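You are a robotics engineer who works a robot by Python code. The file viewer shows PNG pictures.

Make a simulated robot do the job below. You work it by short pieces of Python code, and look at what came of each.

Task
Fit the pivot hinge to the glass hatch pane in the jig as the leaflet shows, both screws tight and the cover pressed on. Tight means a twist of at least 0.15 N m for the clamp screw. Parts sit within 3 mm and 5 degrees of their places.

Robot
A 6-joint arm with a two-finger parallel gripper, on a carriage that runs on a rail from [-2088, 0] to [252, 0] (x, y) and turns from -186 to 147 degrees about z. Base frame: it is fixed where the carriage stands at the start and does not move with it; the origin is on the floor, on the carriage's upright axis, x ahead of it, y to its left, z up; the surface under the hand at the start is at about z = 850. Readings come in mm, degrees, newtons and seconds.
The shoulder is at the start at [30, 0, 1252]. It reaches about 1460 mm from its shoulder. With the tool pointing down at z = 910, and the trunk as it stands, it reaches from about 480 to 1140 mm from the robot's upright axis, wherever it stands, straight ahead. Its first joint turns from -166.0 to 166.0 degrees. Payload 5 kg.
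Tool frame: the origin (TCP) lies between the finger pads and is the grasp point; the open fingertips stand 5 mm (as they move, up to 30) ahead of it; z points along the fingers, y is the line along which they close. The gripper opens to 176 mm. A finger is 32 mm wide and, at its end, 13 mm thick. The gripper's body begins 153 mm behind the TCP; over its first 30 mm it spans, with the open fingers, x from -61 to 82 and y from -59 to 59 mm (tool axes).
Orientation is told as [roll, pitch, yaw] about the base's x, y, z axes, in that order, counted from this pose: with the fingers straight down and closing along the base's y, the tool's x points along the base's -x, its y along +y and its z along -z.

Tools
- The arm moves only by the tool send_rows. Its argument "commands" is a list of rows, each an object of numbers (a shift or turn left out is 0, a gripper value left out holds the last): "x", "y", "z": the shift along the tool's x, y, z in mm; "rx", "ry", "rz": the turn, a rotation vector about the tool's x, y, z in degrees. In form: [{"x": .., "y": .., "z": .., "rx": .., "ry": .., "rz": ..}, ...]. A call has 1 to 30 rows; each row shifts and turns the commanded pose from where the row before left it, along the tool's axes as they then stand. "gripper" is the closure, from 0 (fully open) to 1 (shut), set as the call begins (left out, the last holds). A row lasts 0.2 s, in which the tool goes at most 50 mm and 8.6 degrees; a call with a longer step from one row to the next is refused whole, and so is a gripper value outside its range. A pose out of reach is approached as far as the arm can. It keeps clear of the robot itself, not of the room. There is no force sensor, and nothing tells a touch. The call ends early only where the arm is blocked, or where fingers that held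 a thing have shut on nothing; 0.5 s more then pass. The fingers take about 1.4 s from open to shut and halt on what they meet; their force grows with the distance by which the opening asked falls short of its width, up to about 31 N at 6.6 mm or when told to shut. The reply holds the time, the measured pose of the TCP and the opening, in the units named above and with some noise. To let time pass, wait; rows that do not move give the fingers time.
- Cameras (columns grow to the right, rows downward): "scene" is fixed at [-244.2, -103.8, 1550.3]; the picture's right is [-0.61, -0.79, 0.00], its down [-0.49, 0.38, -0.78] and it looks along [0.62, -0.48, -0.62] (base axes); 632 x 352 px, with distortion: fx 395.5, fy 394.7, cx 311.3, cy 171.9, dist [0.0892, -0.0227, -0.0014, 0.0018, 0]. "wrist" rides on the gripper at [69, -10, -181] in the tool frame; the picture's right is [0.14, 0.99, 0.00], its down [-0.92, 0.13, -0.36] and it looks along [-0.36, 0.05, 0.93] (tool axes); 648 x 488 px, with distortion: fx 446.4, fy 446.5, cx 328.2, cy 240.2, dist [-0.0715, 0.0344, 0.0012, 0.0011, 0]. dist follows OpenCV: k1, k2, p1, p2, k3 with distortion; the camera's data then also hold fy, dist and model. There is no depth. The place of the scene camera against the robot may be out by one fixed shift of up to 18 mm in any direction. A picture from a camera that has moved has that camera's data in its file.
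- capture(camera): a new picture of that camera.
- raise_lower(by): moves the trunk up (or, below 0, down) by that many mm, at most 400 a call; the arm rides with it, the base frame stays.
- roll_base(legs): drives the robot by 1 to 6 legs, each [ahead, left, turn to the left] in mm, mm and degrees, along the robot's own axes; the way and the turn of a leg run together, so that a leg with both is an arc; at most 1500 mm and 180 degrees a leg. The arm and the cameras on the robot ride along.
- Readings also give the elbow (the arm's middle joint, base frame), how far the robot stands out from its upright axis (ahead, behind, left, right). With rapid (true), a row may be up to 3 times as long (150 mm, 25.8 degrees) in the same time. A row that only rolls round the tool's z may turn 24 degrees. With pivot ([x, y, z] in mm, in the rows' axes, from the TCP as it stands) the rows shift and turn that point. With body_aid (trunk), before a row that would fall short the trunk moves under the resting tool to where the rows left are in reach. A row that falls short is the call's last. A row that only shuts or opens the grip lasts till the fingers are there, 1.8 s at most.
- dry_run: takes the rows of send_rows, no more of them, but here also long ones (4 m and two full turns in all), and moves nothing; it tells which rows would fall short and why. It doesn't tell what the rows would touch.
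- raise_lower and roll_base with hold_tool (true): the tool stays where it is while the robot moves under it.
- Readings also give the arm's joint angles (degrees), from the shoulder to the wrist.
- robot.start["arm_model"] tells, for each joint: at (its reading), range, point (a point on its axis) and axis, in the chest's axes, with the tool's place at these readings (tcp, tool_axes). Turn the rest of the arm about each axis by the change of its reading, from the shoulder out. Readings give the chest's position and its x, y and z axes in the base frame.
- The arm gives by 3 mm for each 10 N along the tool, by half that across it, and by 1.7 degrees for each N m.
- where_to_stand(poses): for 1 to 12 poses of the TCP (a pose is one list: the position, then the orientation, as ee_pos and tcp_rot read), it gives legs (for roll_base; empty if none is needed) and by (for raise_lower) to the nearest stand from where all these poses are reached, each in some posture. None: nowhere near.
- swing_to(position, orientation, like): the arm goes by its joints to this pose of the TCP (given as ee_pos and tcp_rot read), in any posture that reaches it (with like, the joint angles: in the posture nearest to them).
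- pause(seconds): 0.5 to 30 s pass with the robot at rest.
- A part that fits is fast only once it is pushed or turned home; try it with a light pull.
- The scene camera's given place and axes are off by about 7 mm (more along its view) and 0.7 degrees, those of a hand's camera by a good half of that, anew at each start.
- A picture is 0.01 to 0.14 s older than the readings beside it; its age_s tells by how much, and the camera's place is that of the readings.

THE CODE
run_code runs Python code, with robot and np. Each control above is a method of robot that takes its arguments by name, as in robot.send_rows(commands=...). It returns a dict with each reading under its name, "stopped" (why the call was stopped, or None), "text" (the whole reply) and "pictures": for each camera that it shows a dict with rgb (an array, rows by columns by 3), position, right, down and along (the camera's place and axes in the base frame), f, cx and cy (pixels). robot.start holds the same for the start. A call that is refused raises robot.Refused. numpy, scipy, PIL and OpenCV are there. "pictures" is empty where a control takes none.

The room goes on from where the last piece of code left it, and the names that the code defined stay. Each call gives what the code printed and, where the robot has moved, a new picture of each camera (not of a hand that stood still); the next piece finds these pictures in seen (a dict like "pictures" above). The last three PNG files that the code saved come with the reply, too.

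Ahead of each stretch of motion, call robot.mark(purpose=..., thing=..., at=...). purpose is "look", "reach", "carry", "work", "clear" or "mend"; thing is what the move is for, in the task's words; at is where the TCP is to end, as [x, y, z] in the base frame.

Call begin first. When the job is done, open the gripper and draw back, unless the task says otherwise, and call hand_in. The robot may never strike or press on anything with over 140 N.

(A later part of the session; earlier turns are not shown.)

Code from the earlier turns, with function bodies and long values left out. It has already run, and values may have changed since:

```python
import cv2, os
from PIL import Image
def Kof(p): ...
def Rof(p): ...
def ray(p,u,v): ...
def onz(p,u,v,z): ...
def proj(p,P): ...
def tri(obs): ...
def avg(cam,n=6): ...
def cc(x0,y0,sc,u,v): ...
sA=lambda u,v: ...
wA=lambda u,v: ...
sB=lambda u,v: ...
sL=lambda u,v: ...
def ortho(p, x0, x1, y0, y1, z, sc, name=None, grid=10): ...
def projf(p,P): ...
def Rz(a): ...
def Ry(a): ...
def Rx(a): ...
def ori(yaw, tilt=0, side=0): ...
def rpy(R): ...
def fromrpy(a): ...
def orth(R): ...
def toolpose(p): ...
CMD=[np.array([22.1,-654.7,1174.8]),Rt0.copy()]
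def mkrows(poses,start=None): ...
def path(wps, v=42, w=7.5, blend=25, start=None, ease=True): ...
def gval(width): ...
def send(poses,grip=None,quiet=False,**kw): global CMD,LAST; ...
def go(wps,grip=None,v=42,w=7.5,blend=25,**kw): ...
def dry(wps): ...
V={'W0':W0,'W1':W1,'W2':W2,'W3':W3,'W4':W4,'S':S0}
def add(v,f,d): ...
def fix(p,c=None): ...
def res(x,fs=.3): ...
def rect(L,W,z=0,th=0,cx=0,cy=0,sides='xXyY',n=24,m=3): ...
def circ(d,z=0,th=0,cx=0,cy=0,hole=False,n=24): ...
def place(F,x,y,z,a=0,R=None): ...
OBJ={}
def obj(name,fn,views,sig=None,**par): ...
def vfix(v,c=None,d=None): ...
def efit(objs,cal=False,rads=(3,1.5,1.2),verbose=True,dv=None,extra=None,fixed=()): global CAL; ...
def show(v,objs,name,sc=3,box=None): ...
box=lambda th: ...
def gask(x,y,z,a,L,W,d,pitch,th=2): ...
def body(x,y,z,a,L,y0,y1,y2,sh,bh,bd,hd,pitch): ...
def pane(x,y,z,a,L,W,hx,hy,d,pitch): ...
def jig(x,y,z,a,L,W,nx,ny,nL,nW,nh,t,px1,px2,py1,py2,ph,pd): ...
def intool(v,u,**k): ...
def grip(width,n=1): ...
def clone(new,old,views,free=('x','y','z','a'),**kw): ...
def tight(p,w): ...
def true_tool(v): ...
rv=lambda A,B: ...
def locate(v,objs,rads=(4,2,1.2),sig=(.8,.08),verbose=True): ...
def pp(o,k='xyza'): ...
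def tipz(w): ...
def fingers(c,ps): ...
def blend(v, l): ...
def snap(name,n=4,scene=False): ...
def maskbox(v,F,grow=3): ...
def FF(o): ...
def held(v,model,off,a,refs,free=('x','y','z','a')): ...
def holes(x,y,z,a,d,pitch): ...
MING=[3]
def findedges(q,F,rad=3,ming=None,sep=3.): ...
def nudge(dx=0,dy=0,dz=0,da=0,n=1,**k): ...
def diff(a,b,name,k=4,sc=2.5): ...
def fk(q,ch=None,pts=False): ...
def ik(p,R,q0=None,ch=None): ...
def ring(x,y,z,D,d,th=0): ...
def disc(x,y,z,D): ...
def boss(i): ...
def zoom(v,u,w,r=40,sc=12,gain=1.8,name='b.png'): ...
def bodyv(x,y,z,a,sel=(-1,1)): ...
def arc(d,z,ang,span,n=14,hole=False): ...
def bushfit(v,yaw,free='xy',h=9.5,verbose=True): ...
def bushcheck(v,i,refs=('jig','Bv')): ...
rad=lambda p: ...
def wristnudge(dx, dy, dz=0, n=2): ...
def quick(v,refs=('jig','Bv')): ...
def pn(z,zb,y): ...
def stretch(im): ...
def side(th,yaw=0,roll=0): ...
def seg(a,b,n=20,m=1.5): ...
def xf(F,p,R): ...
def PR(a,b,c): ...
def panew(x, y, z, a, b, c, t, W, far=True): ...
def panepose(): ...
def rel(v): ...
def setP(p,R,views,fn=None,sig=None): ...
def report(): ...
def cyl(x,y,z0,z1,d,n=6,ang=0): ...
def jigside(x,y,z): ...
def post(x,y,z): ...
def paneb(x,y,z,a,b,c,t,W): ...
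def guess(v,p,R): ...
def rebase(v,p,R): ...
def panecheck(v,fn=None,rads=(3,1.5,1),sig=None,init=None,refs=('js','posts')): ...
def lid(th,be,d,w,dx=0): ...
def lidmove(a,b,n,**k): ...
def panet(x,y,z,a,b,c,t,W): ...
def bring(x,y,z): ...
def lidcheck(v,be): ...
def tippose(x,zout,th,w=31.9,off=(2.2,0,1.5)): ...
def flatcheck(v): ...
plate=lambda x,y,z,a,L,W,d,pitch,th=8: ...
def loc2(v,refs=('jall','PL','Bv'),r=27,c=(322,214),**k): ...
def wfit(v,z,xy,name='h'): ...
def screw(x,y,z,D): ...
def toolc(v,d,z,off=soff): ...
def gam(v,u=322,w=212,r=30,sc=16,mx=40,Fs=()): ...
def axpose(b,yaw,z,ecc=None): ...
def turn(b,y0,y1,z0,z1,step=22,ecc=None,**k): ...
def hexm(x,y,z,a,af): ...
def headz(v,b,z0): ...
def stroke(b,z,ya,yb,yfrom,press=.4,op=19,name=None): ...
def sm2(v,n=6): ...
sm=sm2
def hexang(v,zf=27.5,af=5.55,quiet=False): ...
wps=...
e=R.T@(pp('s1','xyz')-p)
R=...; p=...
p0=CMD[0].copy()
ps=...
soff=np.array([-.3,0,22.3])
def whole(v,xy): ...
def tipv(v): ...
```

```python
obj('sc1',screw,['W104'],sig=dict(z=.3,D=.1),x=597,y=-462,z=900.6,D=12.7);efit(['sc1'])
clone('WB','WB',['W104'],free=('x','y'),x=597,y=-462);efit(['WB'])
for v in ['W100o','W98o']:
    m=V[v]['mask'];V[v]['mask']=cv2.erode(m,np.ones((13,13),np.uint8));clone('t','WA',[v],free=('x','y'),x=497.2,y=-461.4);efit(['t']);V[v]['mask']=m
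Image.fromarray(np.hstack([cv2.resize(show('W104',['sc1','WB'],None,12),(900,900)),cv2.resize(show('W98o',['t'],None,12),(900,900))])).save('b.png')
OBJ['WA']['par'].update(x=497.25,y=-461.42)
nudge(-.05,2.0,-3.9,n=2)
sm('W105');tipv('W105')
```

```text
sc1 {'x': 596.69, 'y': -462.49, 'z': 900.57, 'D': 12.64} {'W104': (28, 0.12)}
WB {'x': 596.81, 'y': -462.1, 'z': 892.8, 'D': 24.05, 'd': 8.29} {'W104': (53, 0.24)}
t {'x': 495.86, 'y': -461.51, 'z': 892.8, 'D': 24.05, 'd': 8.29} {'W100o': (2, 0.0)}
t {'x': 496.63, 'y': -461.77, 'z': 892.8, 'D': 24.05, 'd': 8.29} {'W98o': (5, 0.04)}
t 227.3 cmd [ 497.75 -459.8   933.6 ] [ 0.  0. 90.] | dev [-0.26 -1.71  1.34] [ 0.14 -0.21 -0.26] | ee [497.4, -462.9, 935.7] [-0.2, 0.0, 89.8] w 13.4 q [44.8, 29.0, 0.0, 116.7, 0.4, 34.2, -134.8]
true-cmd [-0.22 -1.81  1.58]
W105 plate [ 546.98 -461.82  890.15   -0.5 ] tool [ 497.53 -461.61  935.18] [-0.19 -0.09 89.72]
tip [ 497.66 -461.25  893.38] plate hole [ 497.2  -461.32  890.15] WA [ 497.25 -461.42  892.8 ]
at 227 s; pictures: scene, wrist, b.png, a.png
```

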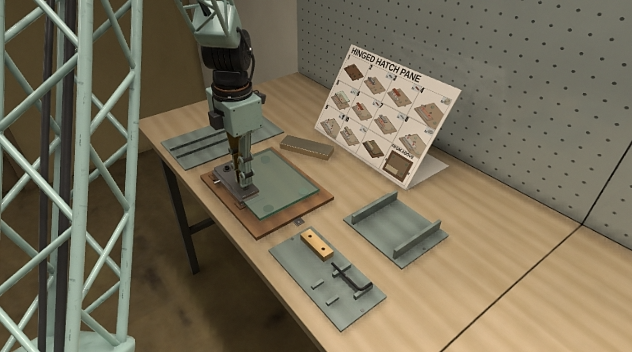

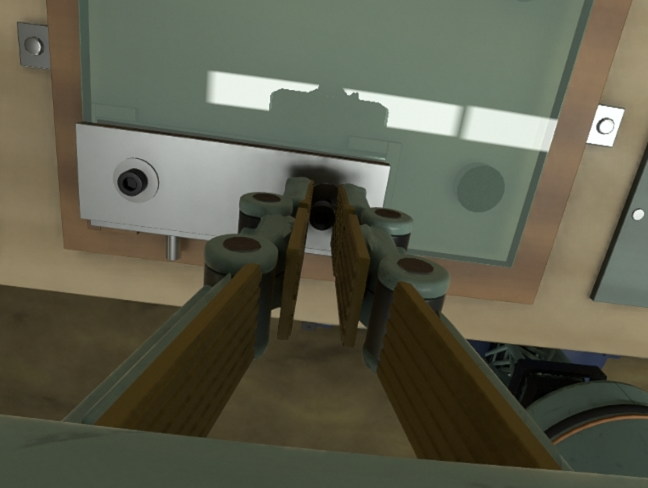

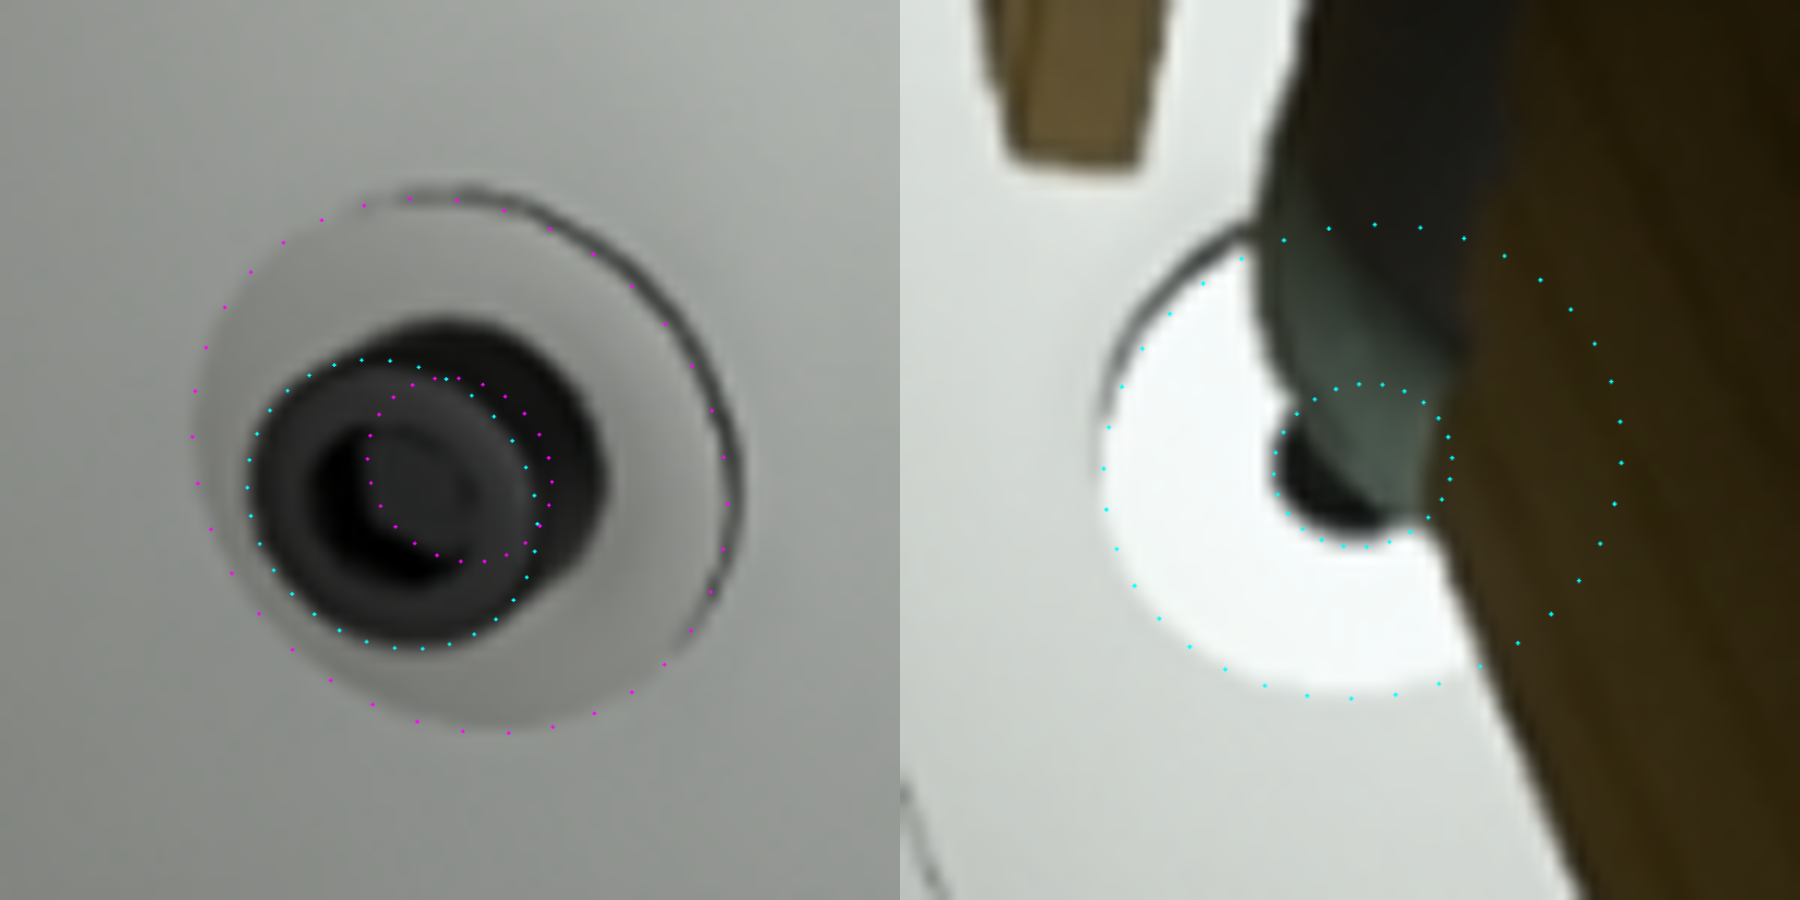

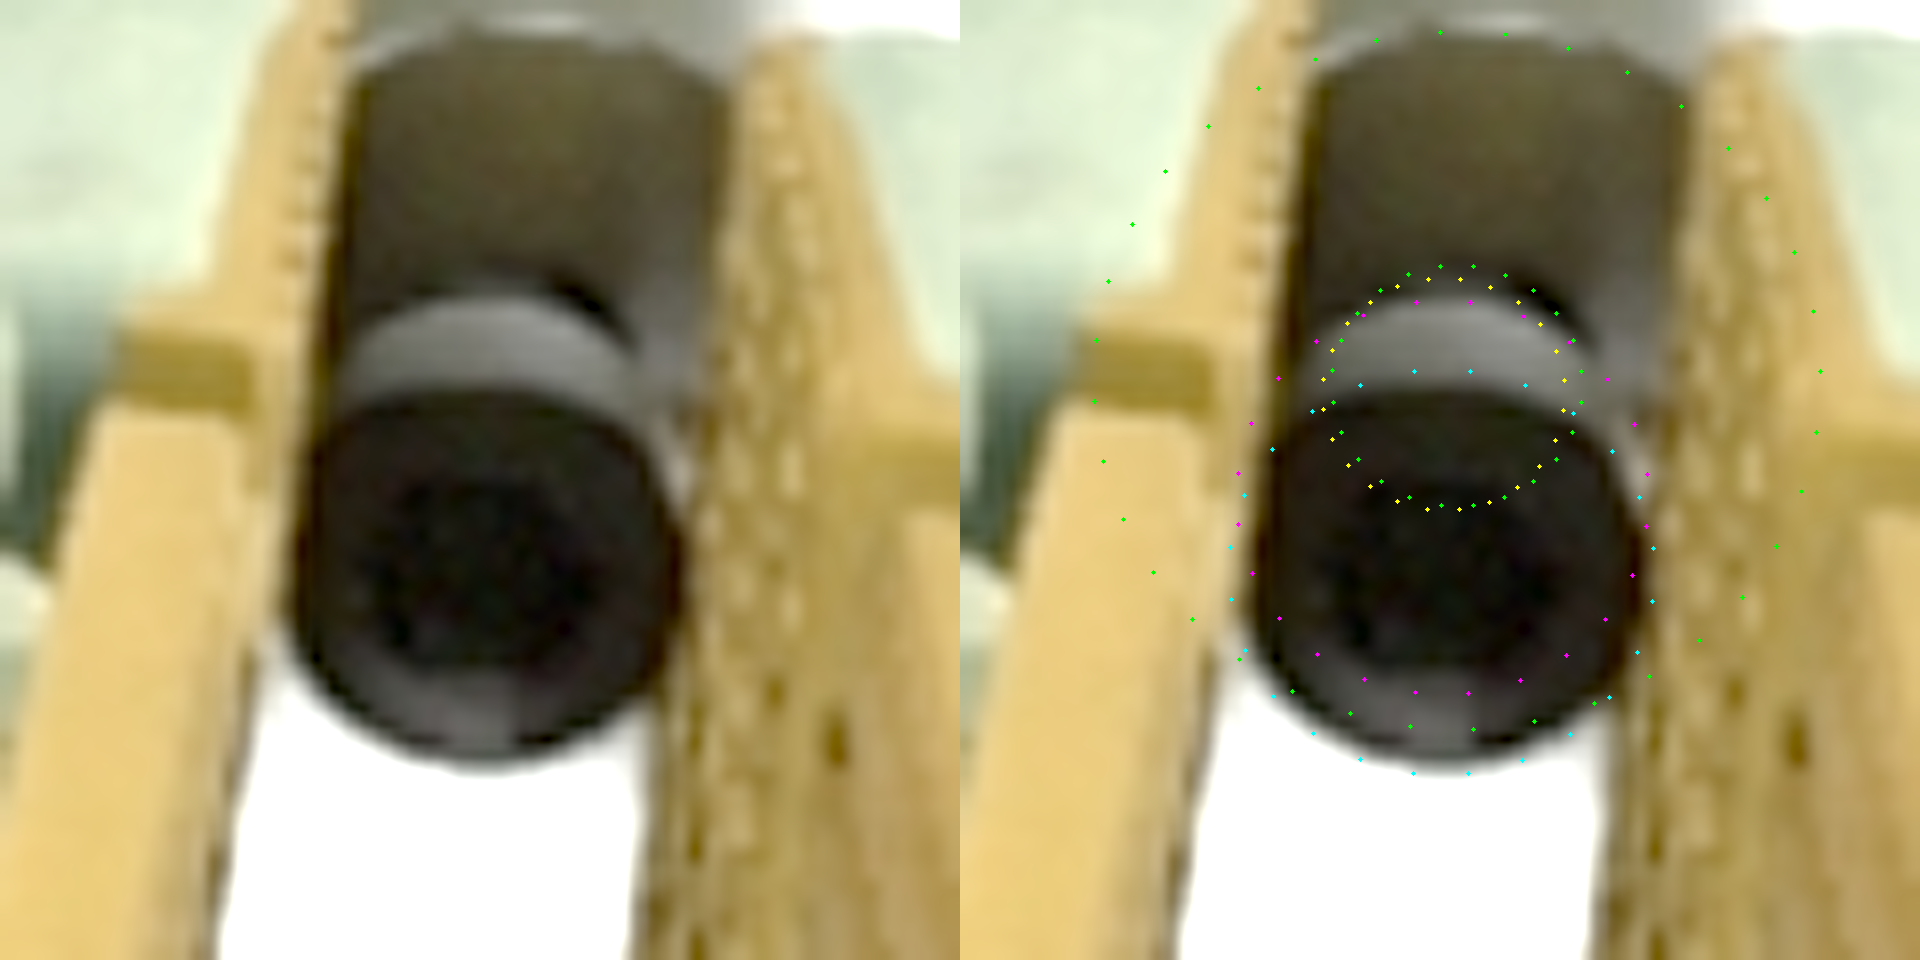

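```python
OBJ['WA']['par'].update(x=496.9,y=-461.45)
p,R=CMD
send([(p+[-.65,-.15,-d],R) for d in (0.2,1.2,2.7,4.5)])
sm('W106');tipv('W106')
if true_tool('W106')[0][2]<931.8:
    p,R=CMD
    send([(p+[-.1,0,-d],R) for d in (1,2.5,4.2)])
    sm('W107');tipv('W107')
```

```text
t 228.4 cmd [ 497.1  -459.95  929.1 ] [ 0.  0. 90.] | dev [ 0.69 -1.85  1.82] [ 0.2  -0.17 -0.28] | ee [497.5, -461.3, 931.1] [-0.2, -0.1, 89.8] w 13.4 q [44.8, 29.3, 0.0, 116.9, 0.5, 33.8, -135.0]
true-cmd [-0.43 -1.65  1.36]
W106 plate [ 547.04 -461.61  890.15   -0.53] tool [ 496.67 -461.6   930.46] [-0.17 -0.15 89.72]
tip [ 496.8  -461.19  888.66] plate hole [ 497.2  -461.32  890.15] WA [ 496.9  -461.45  892.8 ]
t 229.2 cmd [ 497.   -459.95  924.9 ] [ 0.  0. 90.] | dev [ 1.18 -1.18  2.96] [ 0.16 -0.26 -0.3 ] | ee [496.2, -462.4, 929.1] [-0.2, 0.0, 89.8] w 13.4 q [44.8, 29.4, 0.0, 116.9, 0.4, 33.5, -134.9]
true-cmd [-0.31 -1.91  3.89]
W107 plate [ 547.19 -461.6   890.15   -0.47] tool [ 496.69 -461.86  928.79] [-0.21 -0.1  89.7 ]
tip [ 496.85 -461.49  886.99] plate hole [ 497.2  -461.32  890.15] WA [ 496.9  -461.45  892.8 ]
at 229 s; pictures: scene, wrist, a.png
```

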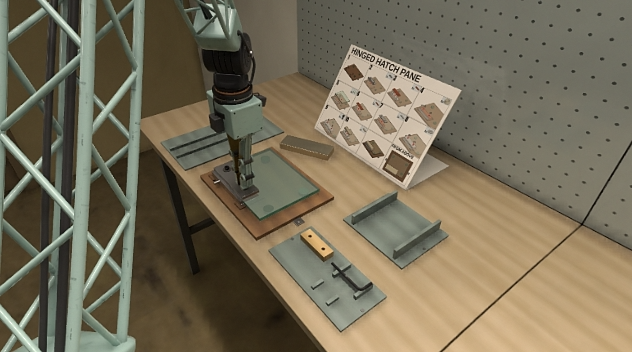

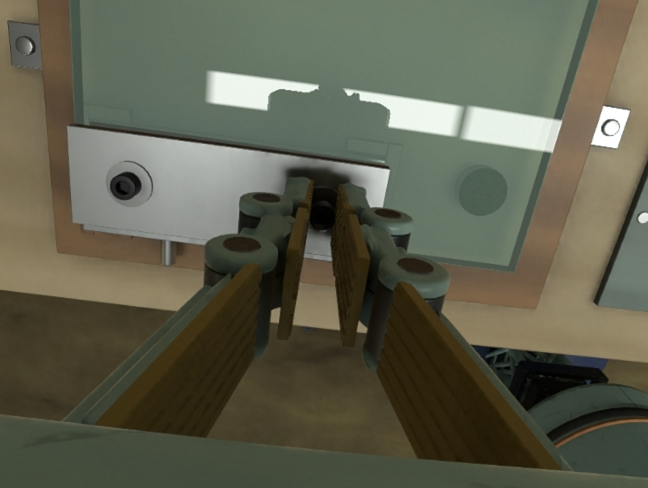

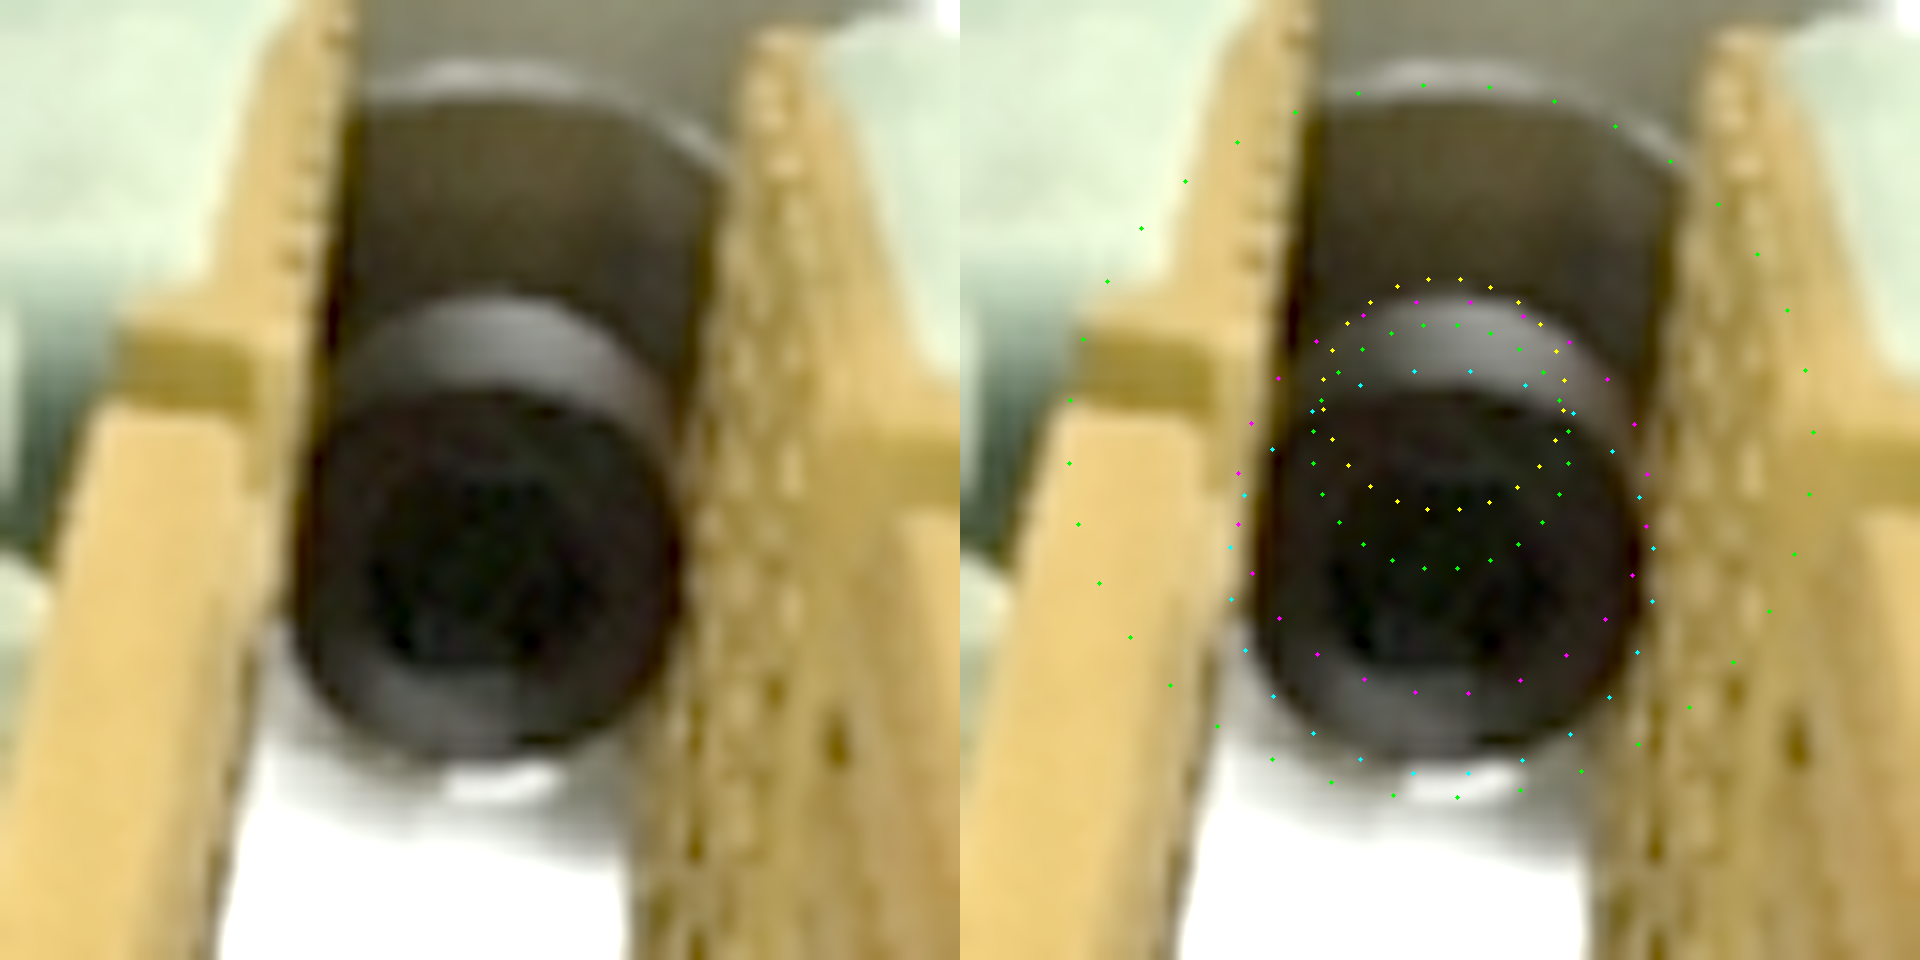

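```python
C0=np.array([-.1,-2.1,0]);ECC=np.array([-.7,.25,0]);b2=np.array([496.8,-461.45,886.5])
robot.mark(purpose='work',thing='second screw',at=[496.8,-461.5,923])
ps=turn(b2,90,-212,925.4,924.6,23.5);print(ps[0][0],CMD[0])
send(ps);sm('W108');hexang('W108')
Image.fromarray(np.hstack([gam('W88',mx=120),gam('W108',mx=120)])).save('a.png')
```

```text
[ 497.   -460.09  925.37] [ 497.   -459.95  924.9 ]
t 233.1 cmd [ 497.63 -459.51  924.6 ] [  0.   0. 148.] | dev [-0.12 -1.88  2.45] [-0.05 -0.11 -0.05] | ee [498.4, -461.2, 927.4] [-0.1, 0.1, 148.0] w 13.4 q [44.6, 29.5, 0.0, 116.9, 0.0, 33.4, 167.4]
true-cmd [-0.2  -2.23  3.44]
W108 plate [ 547.3  -461.61  890.15   -0.83] tool [ 497.42 -461.74  928.04] [ -0.06   0.09 148.15]
W108 score 1.01 centre [-1.44  0.12] angle 55.5
at 233 s; pictures: scene, wrist, a.png
```

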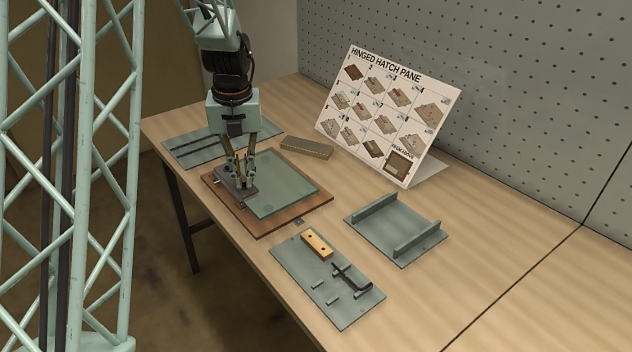

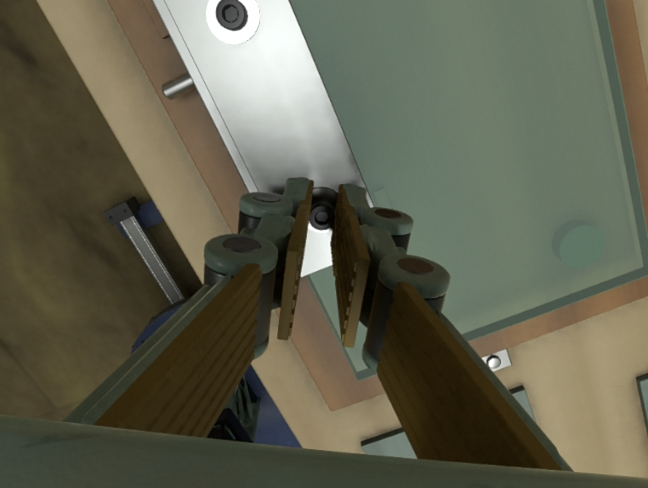

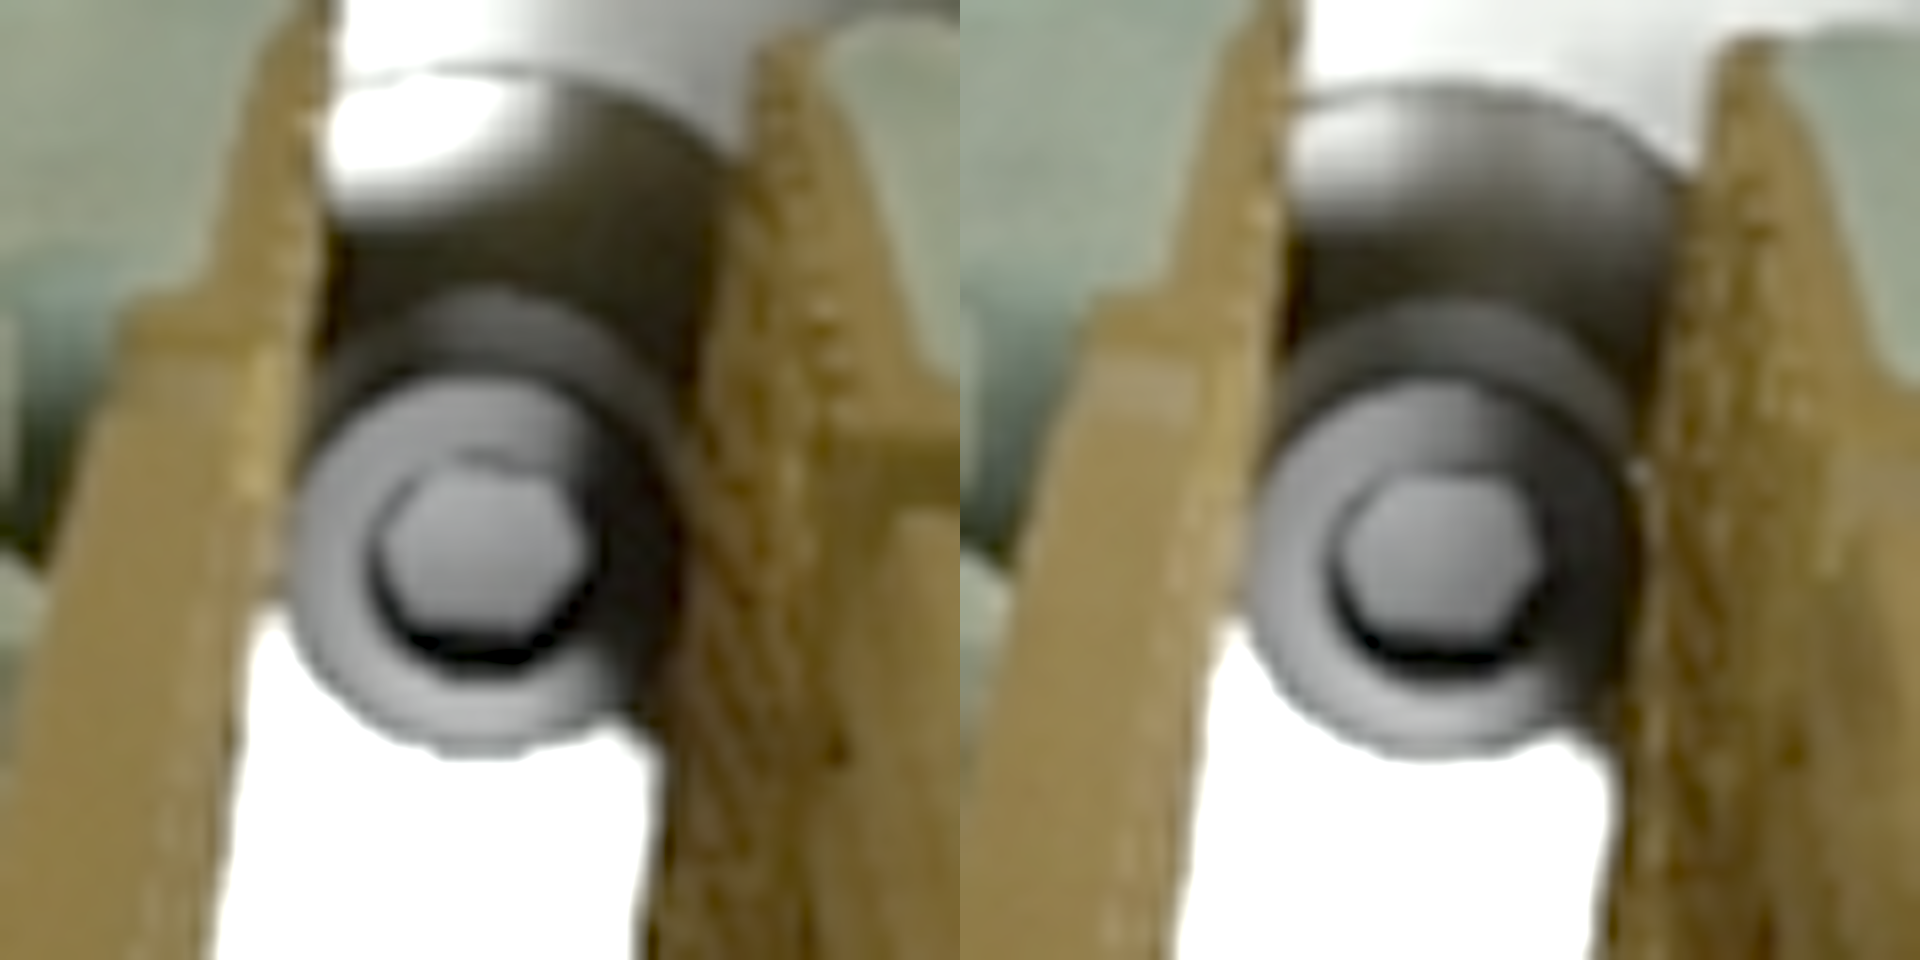

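```python
stroke(b2,924.8,122,-212,-212,press=.3,op=18.5);sm('W109');hexang('W109')
stroke(b2,923.7,122,-212,-212,press=.3,op=18.5);sm('W110');hexang('W110')
Image.fromarray(np.hstack([gam('W109',mx=120),gam('W110',mx=120)])).save('a.png')
```

```text
t 238.8 cmd [ 497.48 -459.81  924.8 ] [  0.   0. 122.] | dev [-0.35 -1.43  0.19] [ 0.19  0.01 -0.22] | ee [497.5, -461.7, 924.2] [-0.2, -0.2, 121.8] w 13.3 q [44.8, 29.7, 0.0, 116.9, 0.3, 33.5, -166.9]
t 243.2 cmd [ 497.63 -459.51  923.34] [  0.   0. 148.] | dev [-1.23 -1.5   1.59] [-0.02  0.21 -0.3 ] | ee [497.3, -460.7, 924.5] [0.0, -0.1, 147.7] w 13.3 q [44.6, 29.8, 0.0, 117.0, -0.2, 33.3, 167.9]
true-cmd [-0.61 -2.08  1.07]
W109 plate [ 546.95 -461.43  890.15   -0.68] tool [ 497.02 -461.59  924.41] [  0.14  -0.14 147.64]
W109 score 0.99 centre [-1.9   0.23] angle 32.8
t 248.9 cmd [ 497.48 -459.81  923.7 ] [  0.   0. 122.] | dev [-1.22 -1.3   0.61] [-0.02  0.28 -0.19] | ee [496.9, -460.4, 924.1] [0.2, 0.0, 121.8] w 12.9 q [44.6, 29.8, 0.0, 117.0, -0.3, 33.3, -166.1]
t 253.3 cmd [ 497.63 -459.51  922.24] [  0.   0. 148.] | dev [ 0.2  -1.26  0.1 ] [-0.06  0.15 -0.36] | ee [496.6, -460.9, 923.1] [0.1, 0.0, 147.5] w 12.9 q [44.6, 29.9, 0.0, 117.1, -0.3, 33.0, 168.1]
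true-cmd [-1.2  -1.79  0.37]
W110 plate [ 546.77 -461.42  890.15   -0.7 ] tool [ 496.43 -461.29  922.61] [  0.15  -0.06 147.62]
W110 score 0.93 centre [-1.68  0.28] angle 12.6
at 253 s; pictures: scene, wrist, a.png
```

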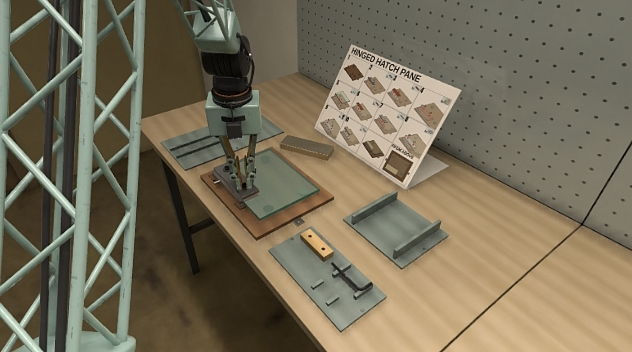

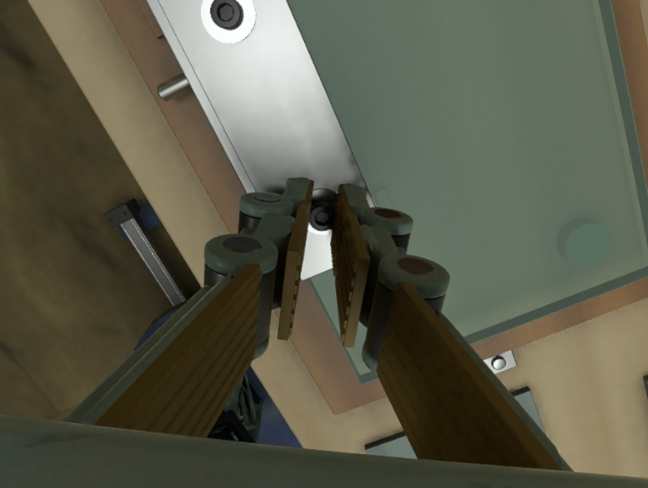

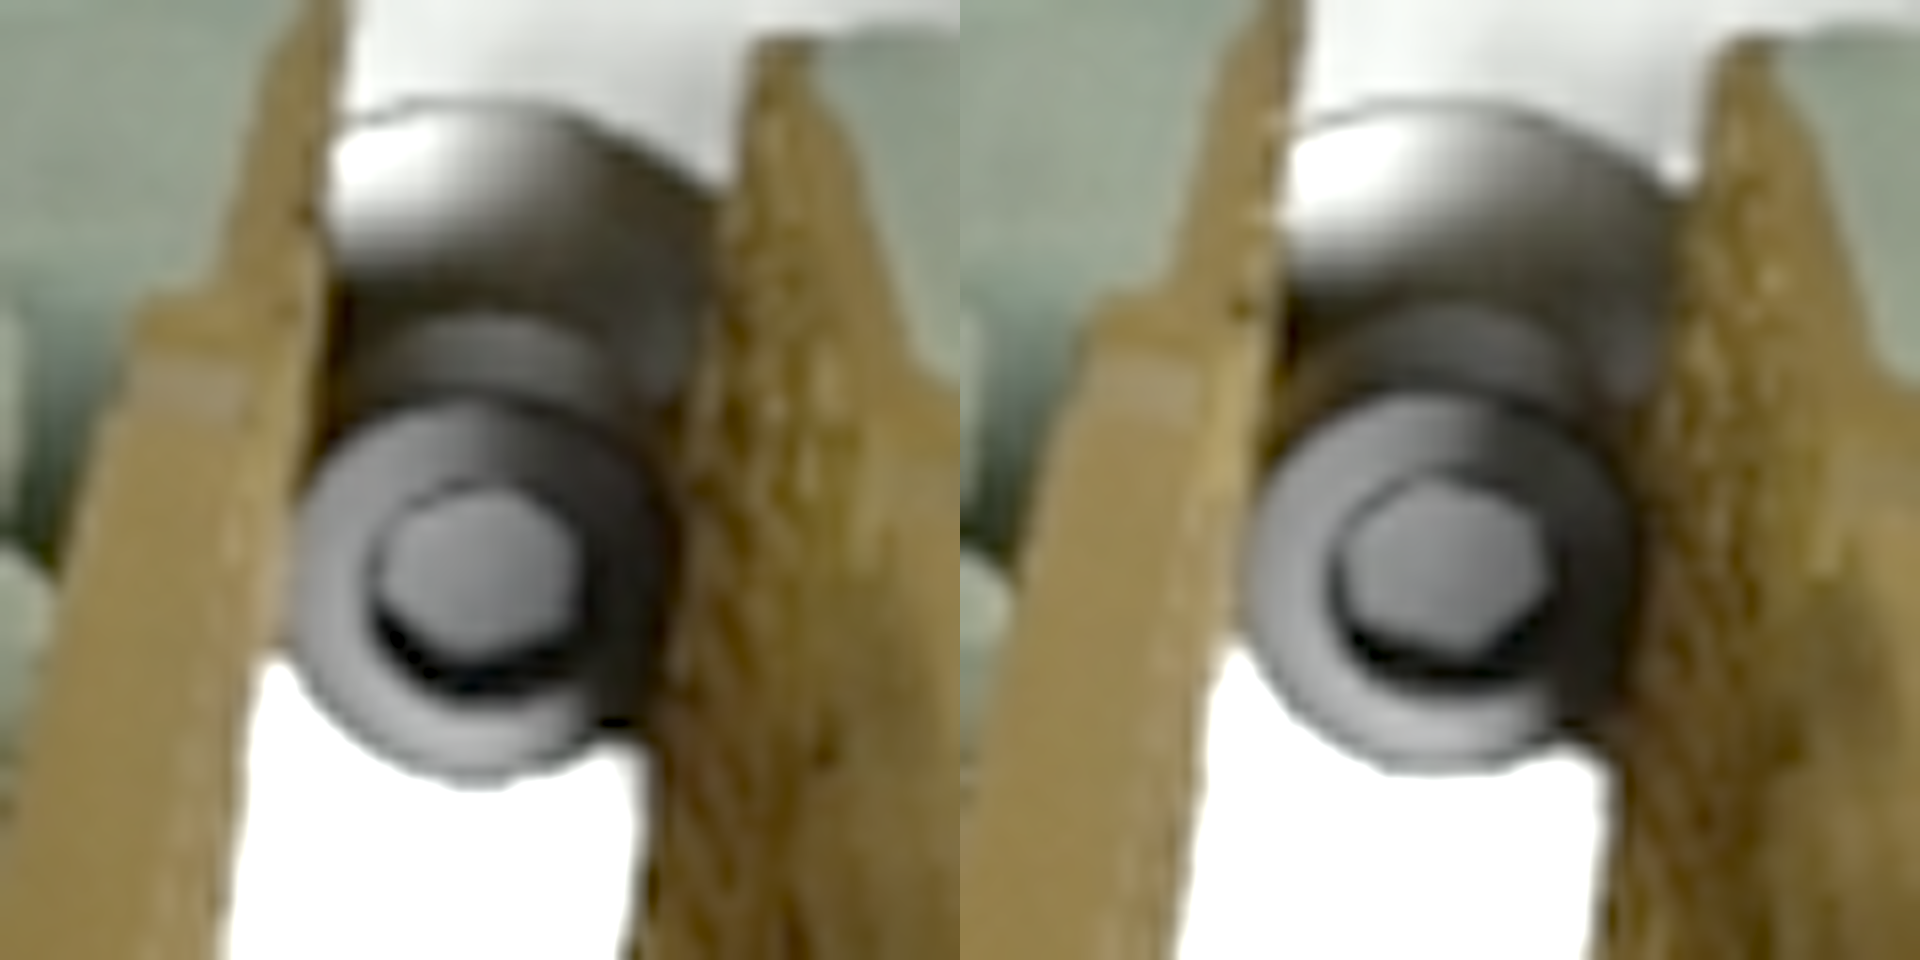

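```python
stroke(b2,923.3,122,-212,-212,press=.2,op=18.5);sm('W111');hexang('W111')
stroke(b2,922.7,122,-212,-212,press=.1,op=18.5);sm('W112');hexang('W112')
Image.fromarray(np.hstack([gam('W111',mx=120),gam('W112',mx=120)])).save('a.png')
```

```text
t 259.4 cmd [ 497.48 -459.81  923.3 ] [  0.   0. 122.] | dev [-1.3  -1.72  1.32] [ 0.13  0.11 -0.19] | ee [496.9, -462.3, 924.2] [0.1, -0.1, 121.8] w 12.5 q [44.7, 29.8, 0.0, 117.0, 0.1, 33.3, -166.5]
t 263.9 cmd [ 497.63 -459.51  921.94] [  0.   0. 148.] | dev [-1.59 -1.69 -0.  ] [-0.    0.03 -0.61] | ee [496.1, -461.4, 922.6] [0.0, 0.1, 147.4] w 12.5 q [44.7, 29.9, 0.0, 117.2, 0.0, 33.0, 167.9]
true-cmd [-1.23 -1.75  0.69]
W111 plate [ 546.89 -461.44  890.15   -0.69] tool [ 496.4  -461.26  922.63] [  0.01   0.02 147.51]
W111 score 0.93 centre [-1.17  0.14] angle 43.8
t 269.9 cmd [ 497.48 -459.81  922.7 ] [  0.   0. 122.] | dev [-1.98 -1.52  0.99] [-0.17  0.17  0.23] | ee [497.5, -462.4, 923.3] [0.1, 0.1, 122.3] w 12.7 q [44.6, 29.8, 0.0, 117.2, -0.3, 33.0, -166.5]
t 274.4 cmd [ 497.63 -459.51  921.44] [  0.   0. 148.] | dev [-1.78 -2.    0.26] [-0.18  0.16 -0.49] | ee [497.3, -460.9, 921.4] [0.2, 0.1, 147.5] w 12.7 q [44.6, 29.8, 0.0, 117.3, -0.3, 32.7, 168.1]
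true-cmd [-1.6  -1.67  0.58]
W112 plate [ 546.55 -461.45  890.15   -0.72] tool [ 496.03 -461.18  922.02] [  0.26   0.02 147.53]
W112 score 0.86 centre [-0.81  0.15] angle 20.7
at 274 s; pictures: scene, wrist, a.png
```

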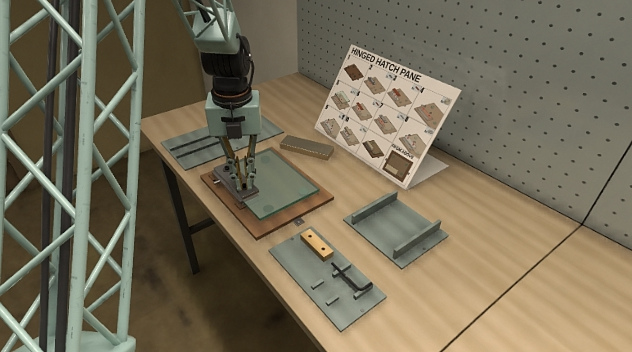

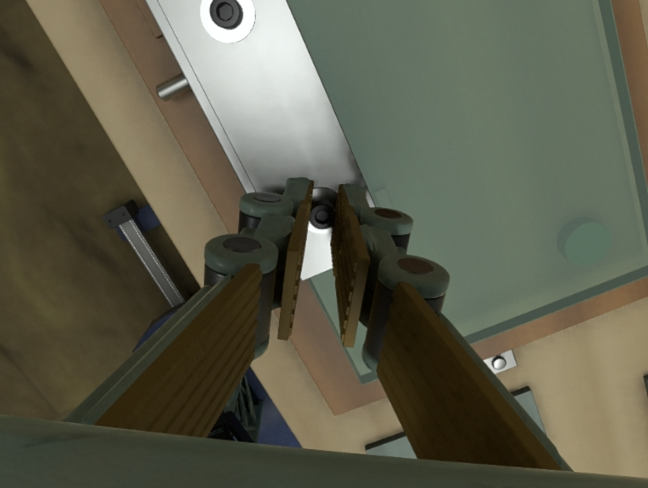

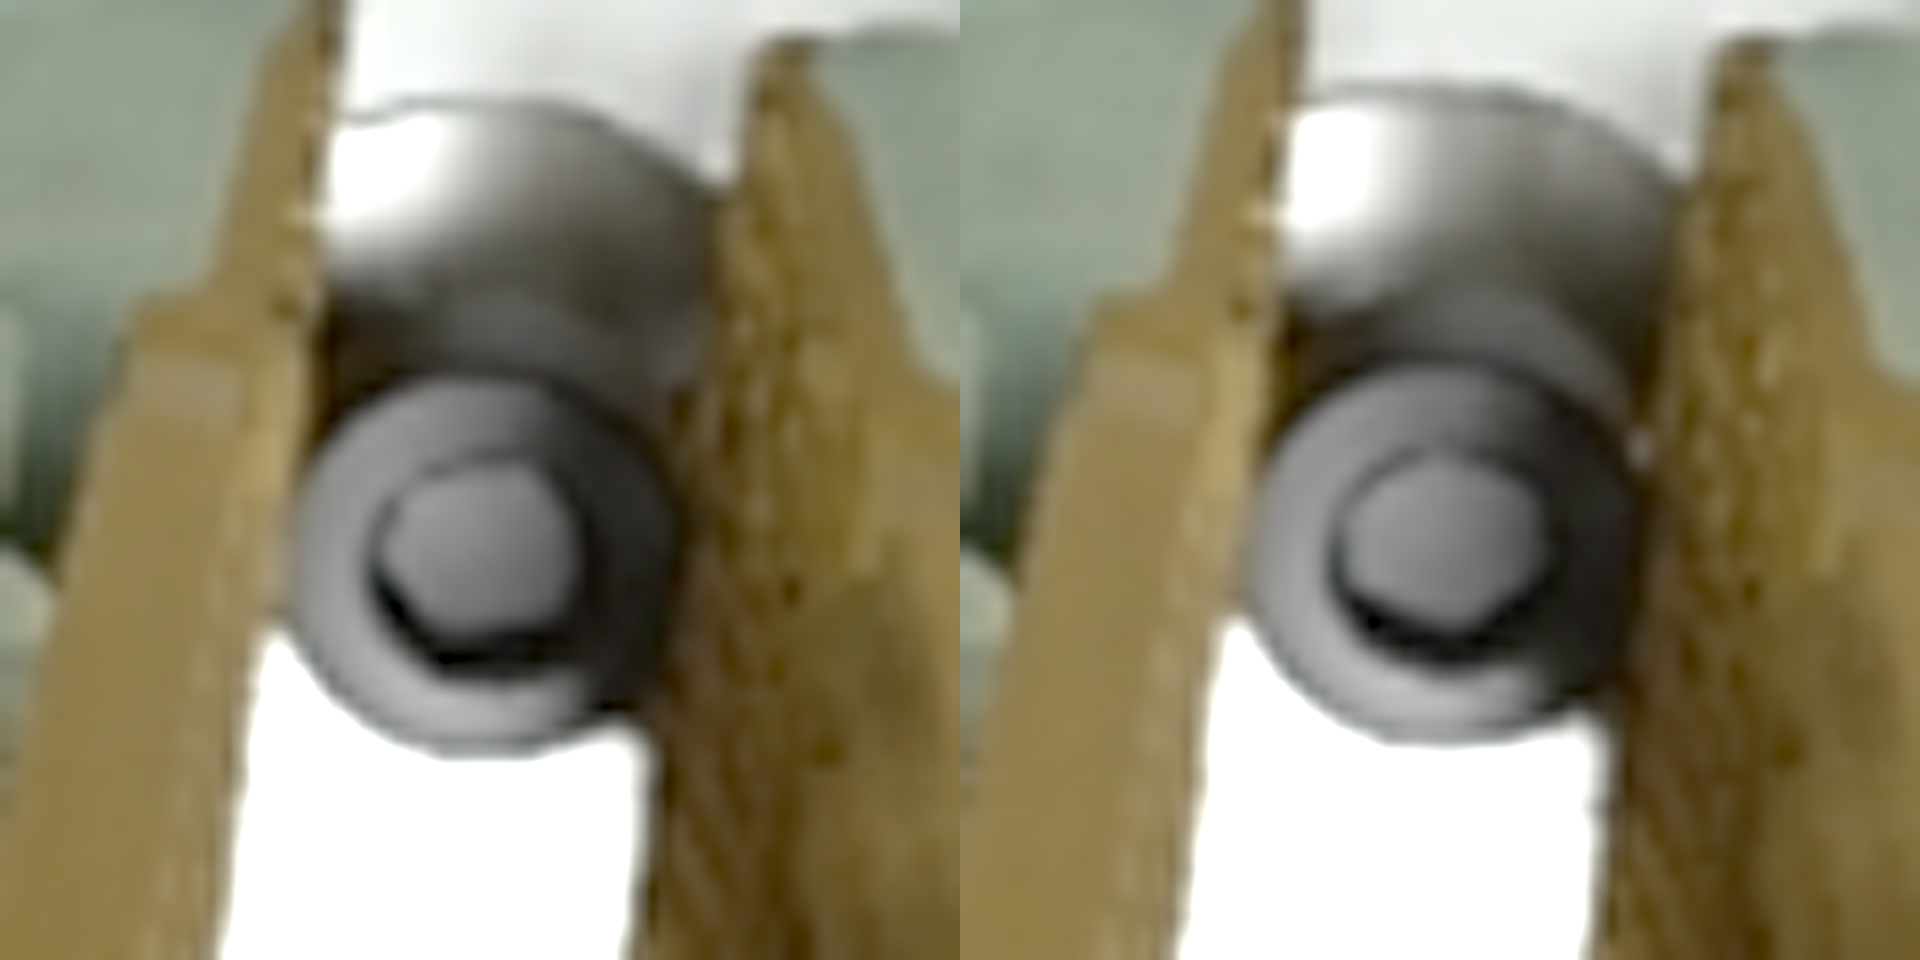

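```python
def tighten(b,ya,yb,z0,z1):
    tail=[8,5,4,3,2,1.2,.8,.5];rest=ya-yb-sum(tail)
    n=max(1,int(np.ceil(rest/17+.5)));wt=np.array([min(1,(i+1)/2) for i in range(n)]);st=list(wt/wt.sum()*rest)+tail+[0,0]
    s=np.cumsum(st);return send([axpose(b,ya-a,z0+(z1-z0)*a/s[-1]) for a in s])
send([(CMD[0].copy(),CMD[1].copy())],grip=gval(18),quiet=True);sm('W113o')
send(turn(b2,-212,58,CMD[0][2]+.5,922.1,23.5),quiet=True)
r=grip(0);sm('W113g')
tighten(b2,58,-212,922.1,921.5);sm('W113');hexang('W113')
Image.fromarray(np.hstack([gam('W113o',mx=120),gam('W113',mx=120)])).save('a.png')
```

```text
true-cmd [-0.76 -0.64  0.61]
W113o plate [ 546.74 -461.63  890.15   -0.38] tool [ 496.86 -460.15  922.05] [  0.16   0.11 147.9 ]
t 279.3 cmd [ 496.74 -460.08  922.1 ] [ 0.  0. 58.] | dev [ 1.22 -0.27  0.43] [-0.06 -0.37 -0.05] | ee [497.4, -461.4, 921.8] [-0.4, 0.0, 57.9] w 13.0 q [44.7, 29.7, 0.0, 117.4, 0.3, 32.5, -102.9]
true-cmd [-0.06 -0.87  0.76]
W113g plate [ 547.02 -461.52  890.15   -0.4 ] tool [ 496.68 -460.95  922.86] [-0.35 -0.09 57.94]
t 284.4 cmd [ 497.63 -459.51  921.5 ] [  0.   0. 148.] | dev [ 0.61 -3.06 -0.22] [-0.29 -0.26 -0.2 ] | ee [499.0, -462.6, 922.3] [0.1, 0.5, 147.8] w 13.0 q [44.6, 29.9, 0.0, 117.3, -0.1, 32.4, 167.6]
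true-cmd [-0.21 -2.44  0.11]
W113 plate [ 546.72 -461.36  890.15   -0.7 ] tool [ 497.42 -461.95  921.61] [  0.13   0.4  147.81]
W113 score 0.82 centre [-2.53  0.18] angle 39.1
at 284 s; pictures: scene, wrist, a.png
```

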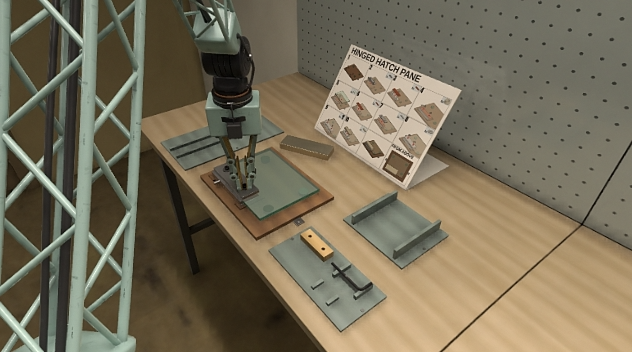

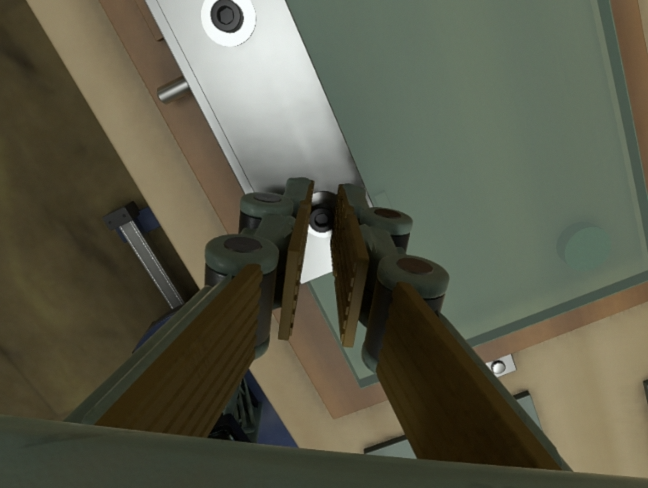

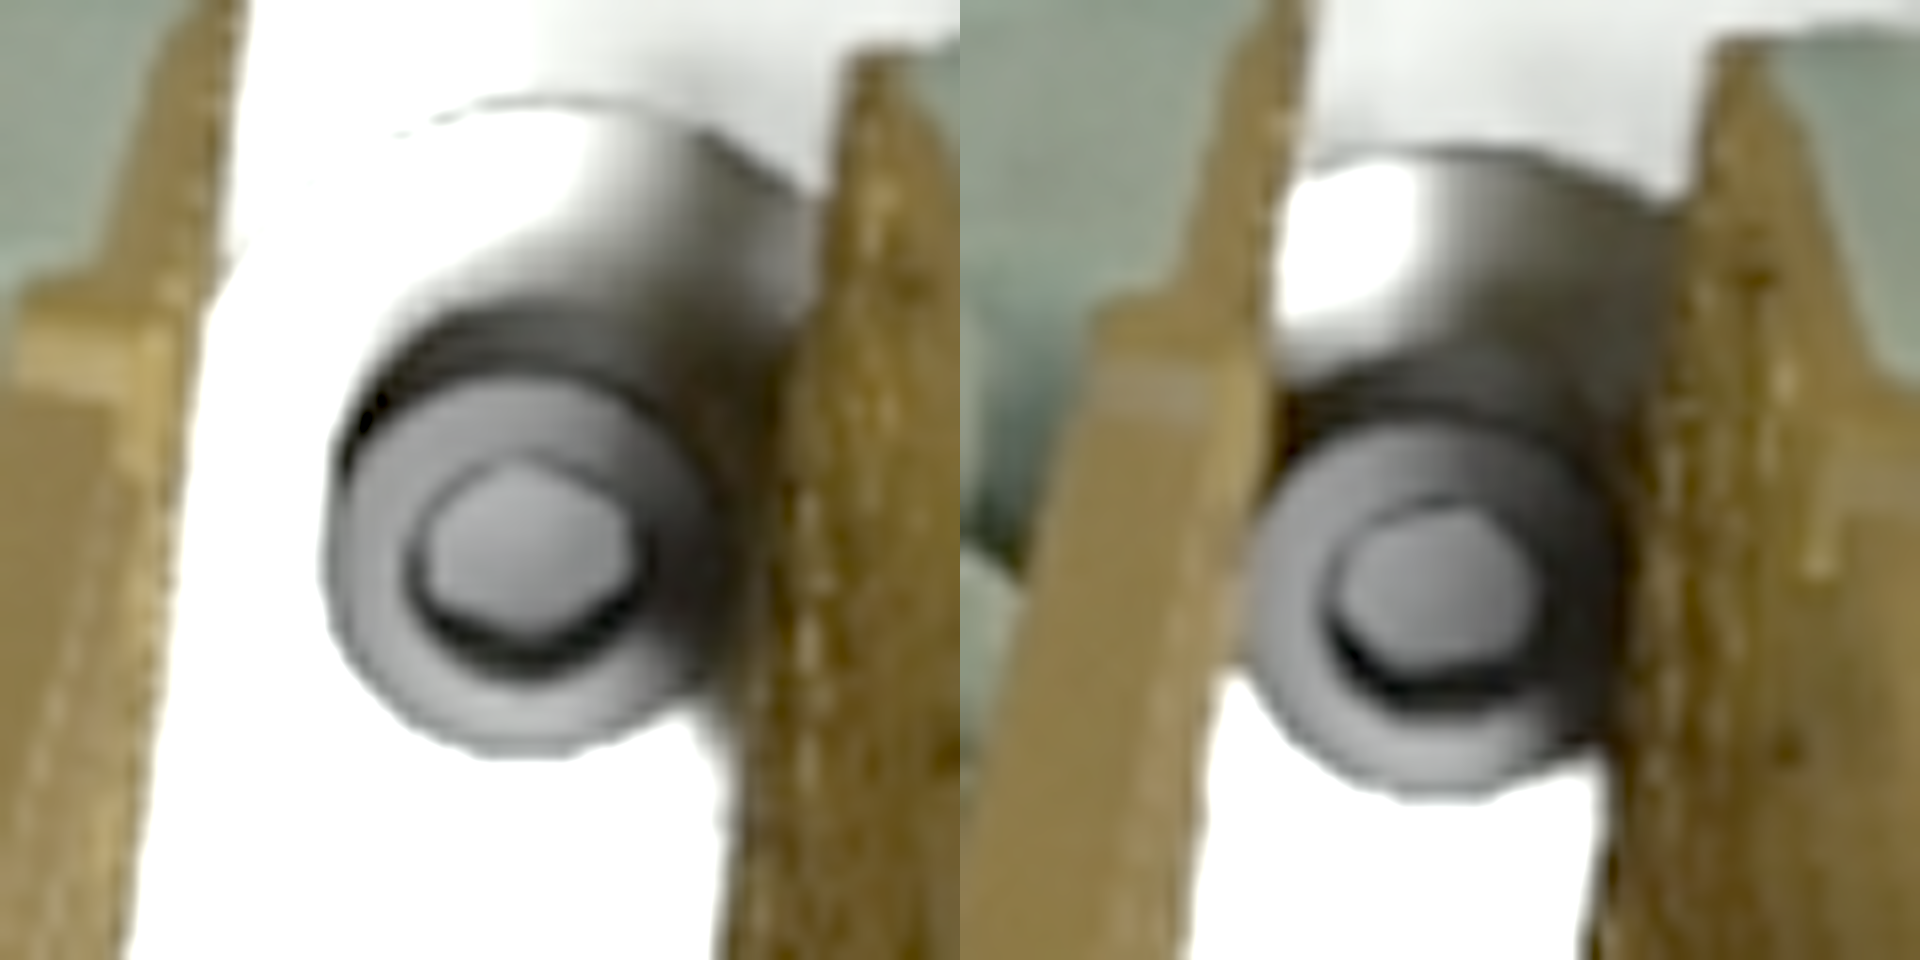

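```python
send([(CMD[0].copy(),CMD[1].copy())],grip=gval(17.5));sm('W114o');hexang('W114o');hexang('W113o')
Image.fromarray(np.hstack([gam('W113',mx=120),gam('W114o',mx=120)])).save('a.png');diff('W113','W114o','b.png')
```

```text
t 285.2 cmd [ 497.63 -459.51  921.5 ] [  0.   0. 148.] | dev [-0.14 -1.6   0.96] [ 0.    0.22 -0.32] | ee [498.0, -460.9, 921.9] [0.1, -0.1, 147.6] w 17.6 q [44.5, 29.9, 0.0, 117.0, -0.2, 33.1, 168.0]
true-cmd [-0.35 -0.86  1.03]
W114o plate [ 546.81 -461.53  890.15   -0.49] tool [ 497.27 -460.37  922.53] [  0.12  -0.17 147.71]
W114o score 0.92 centre [-0.96  1.42] angle 39.3
W113o score 0.79 centre [-0.97  1.49] angle 18.3
at 285 s; pictures: scene, wrist, a.png, b.png
```

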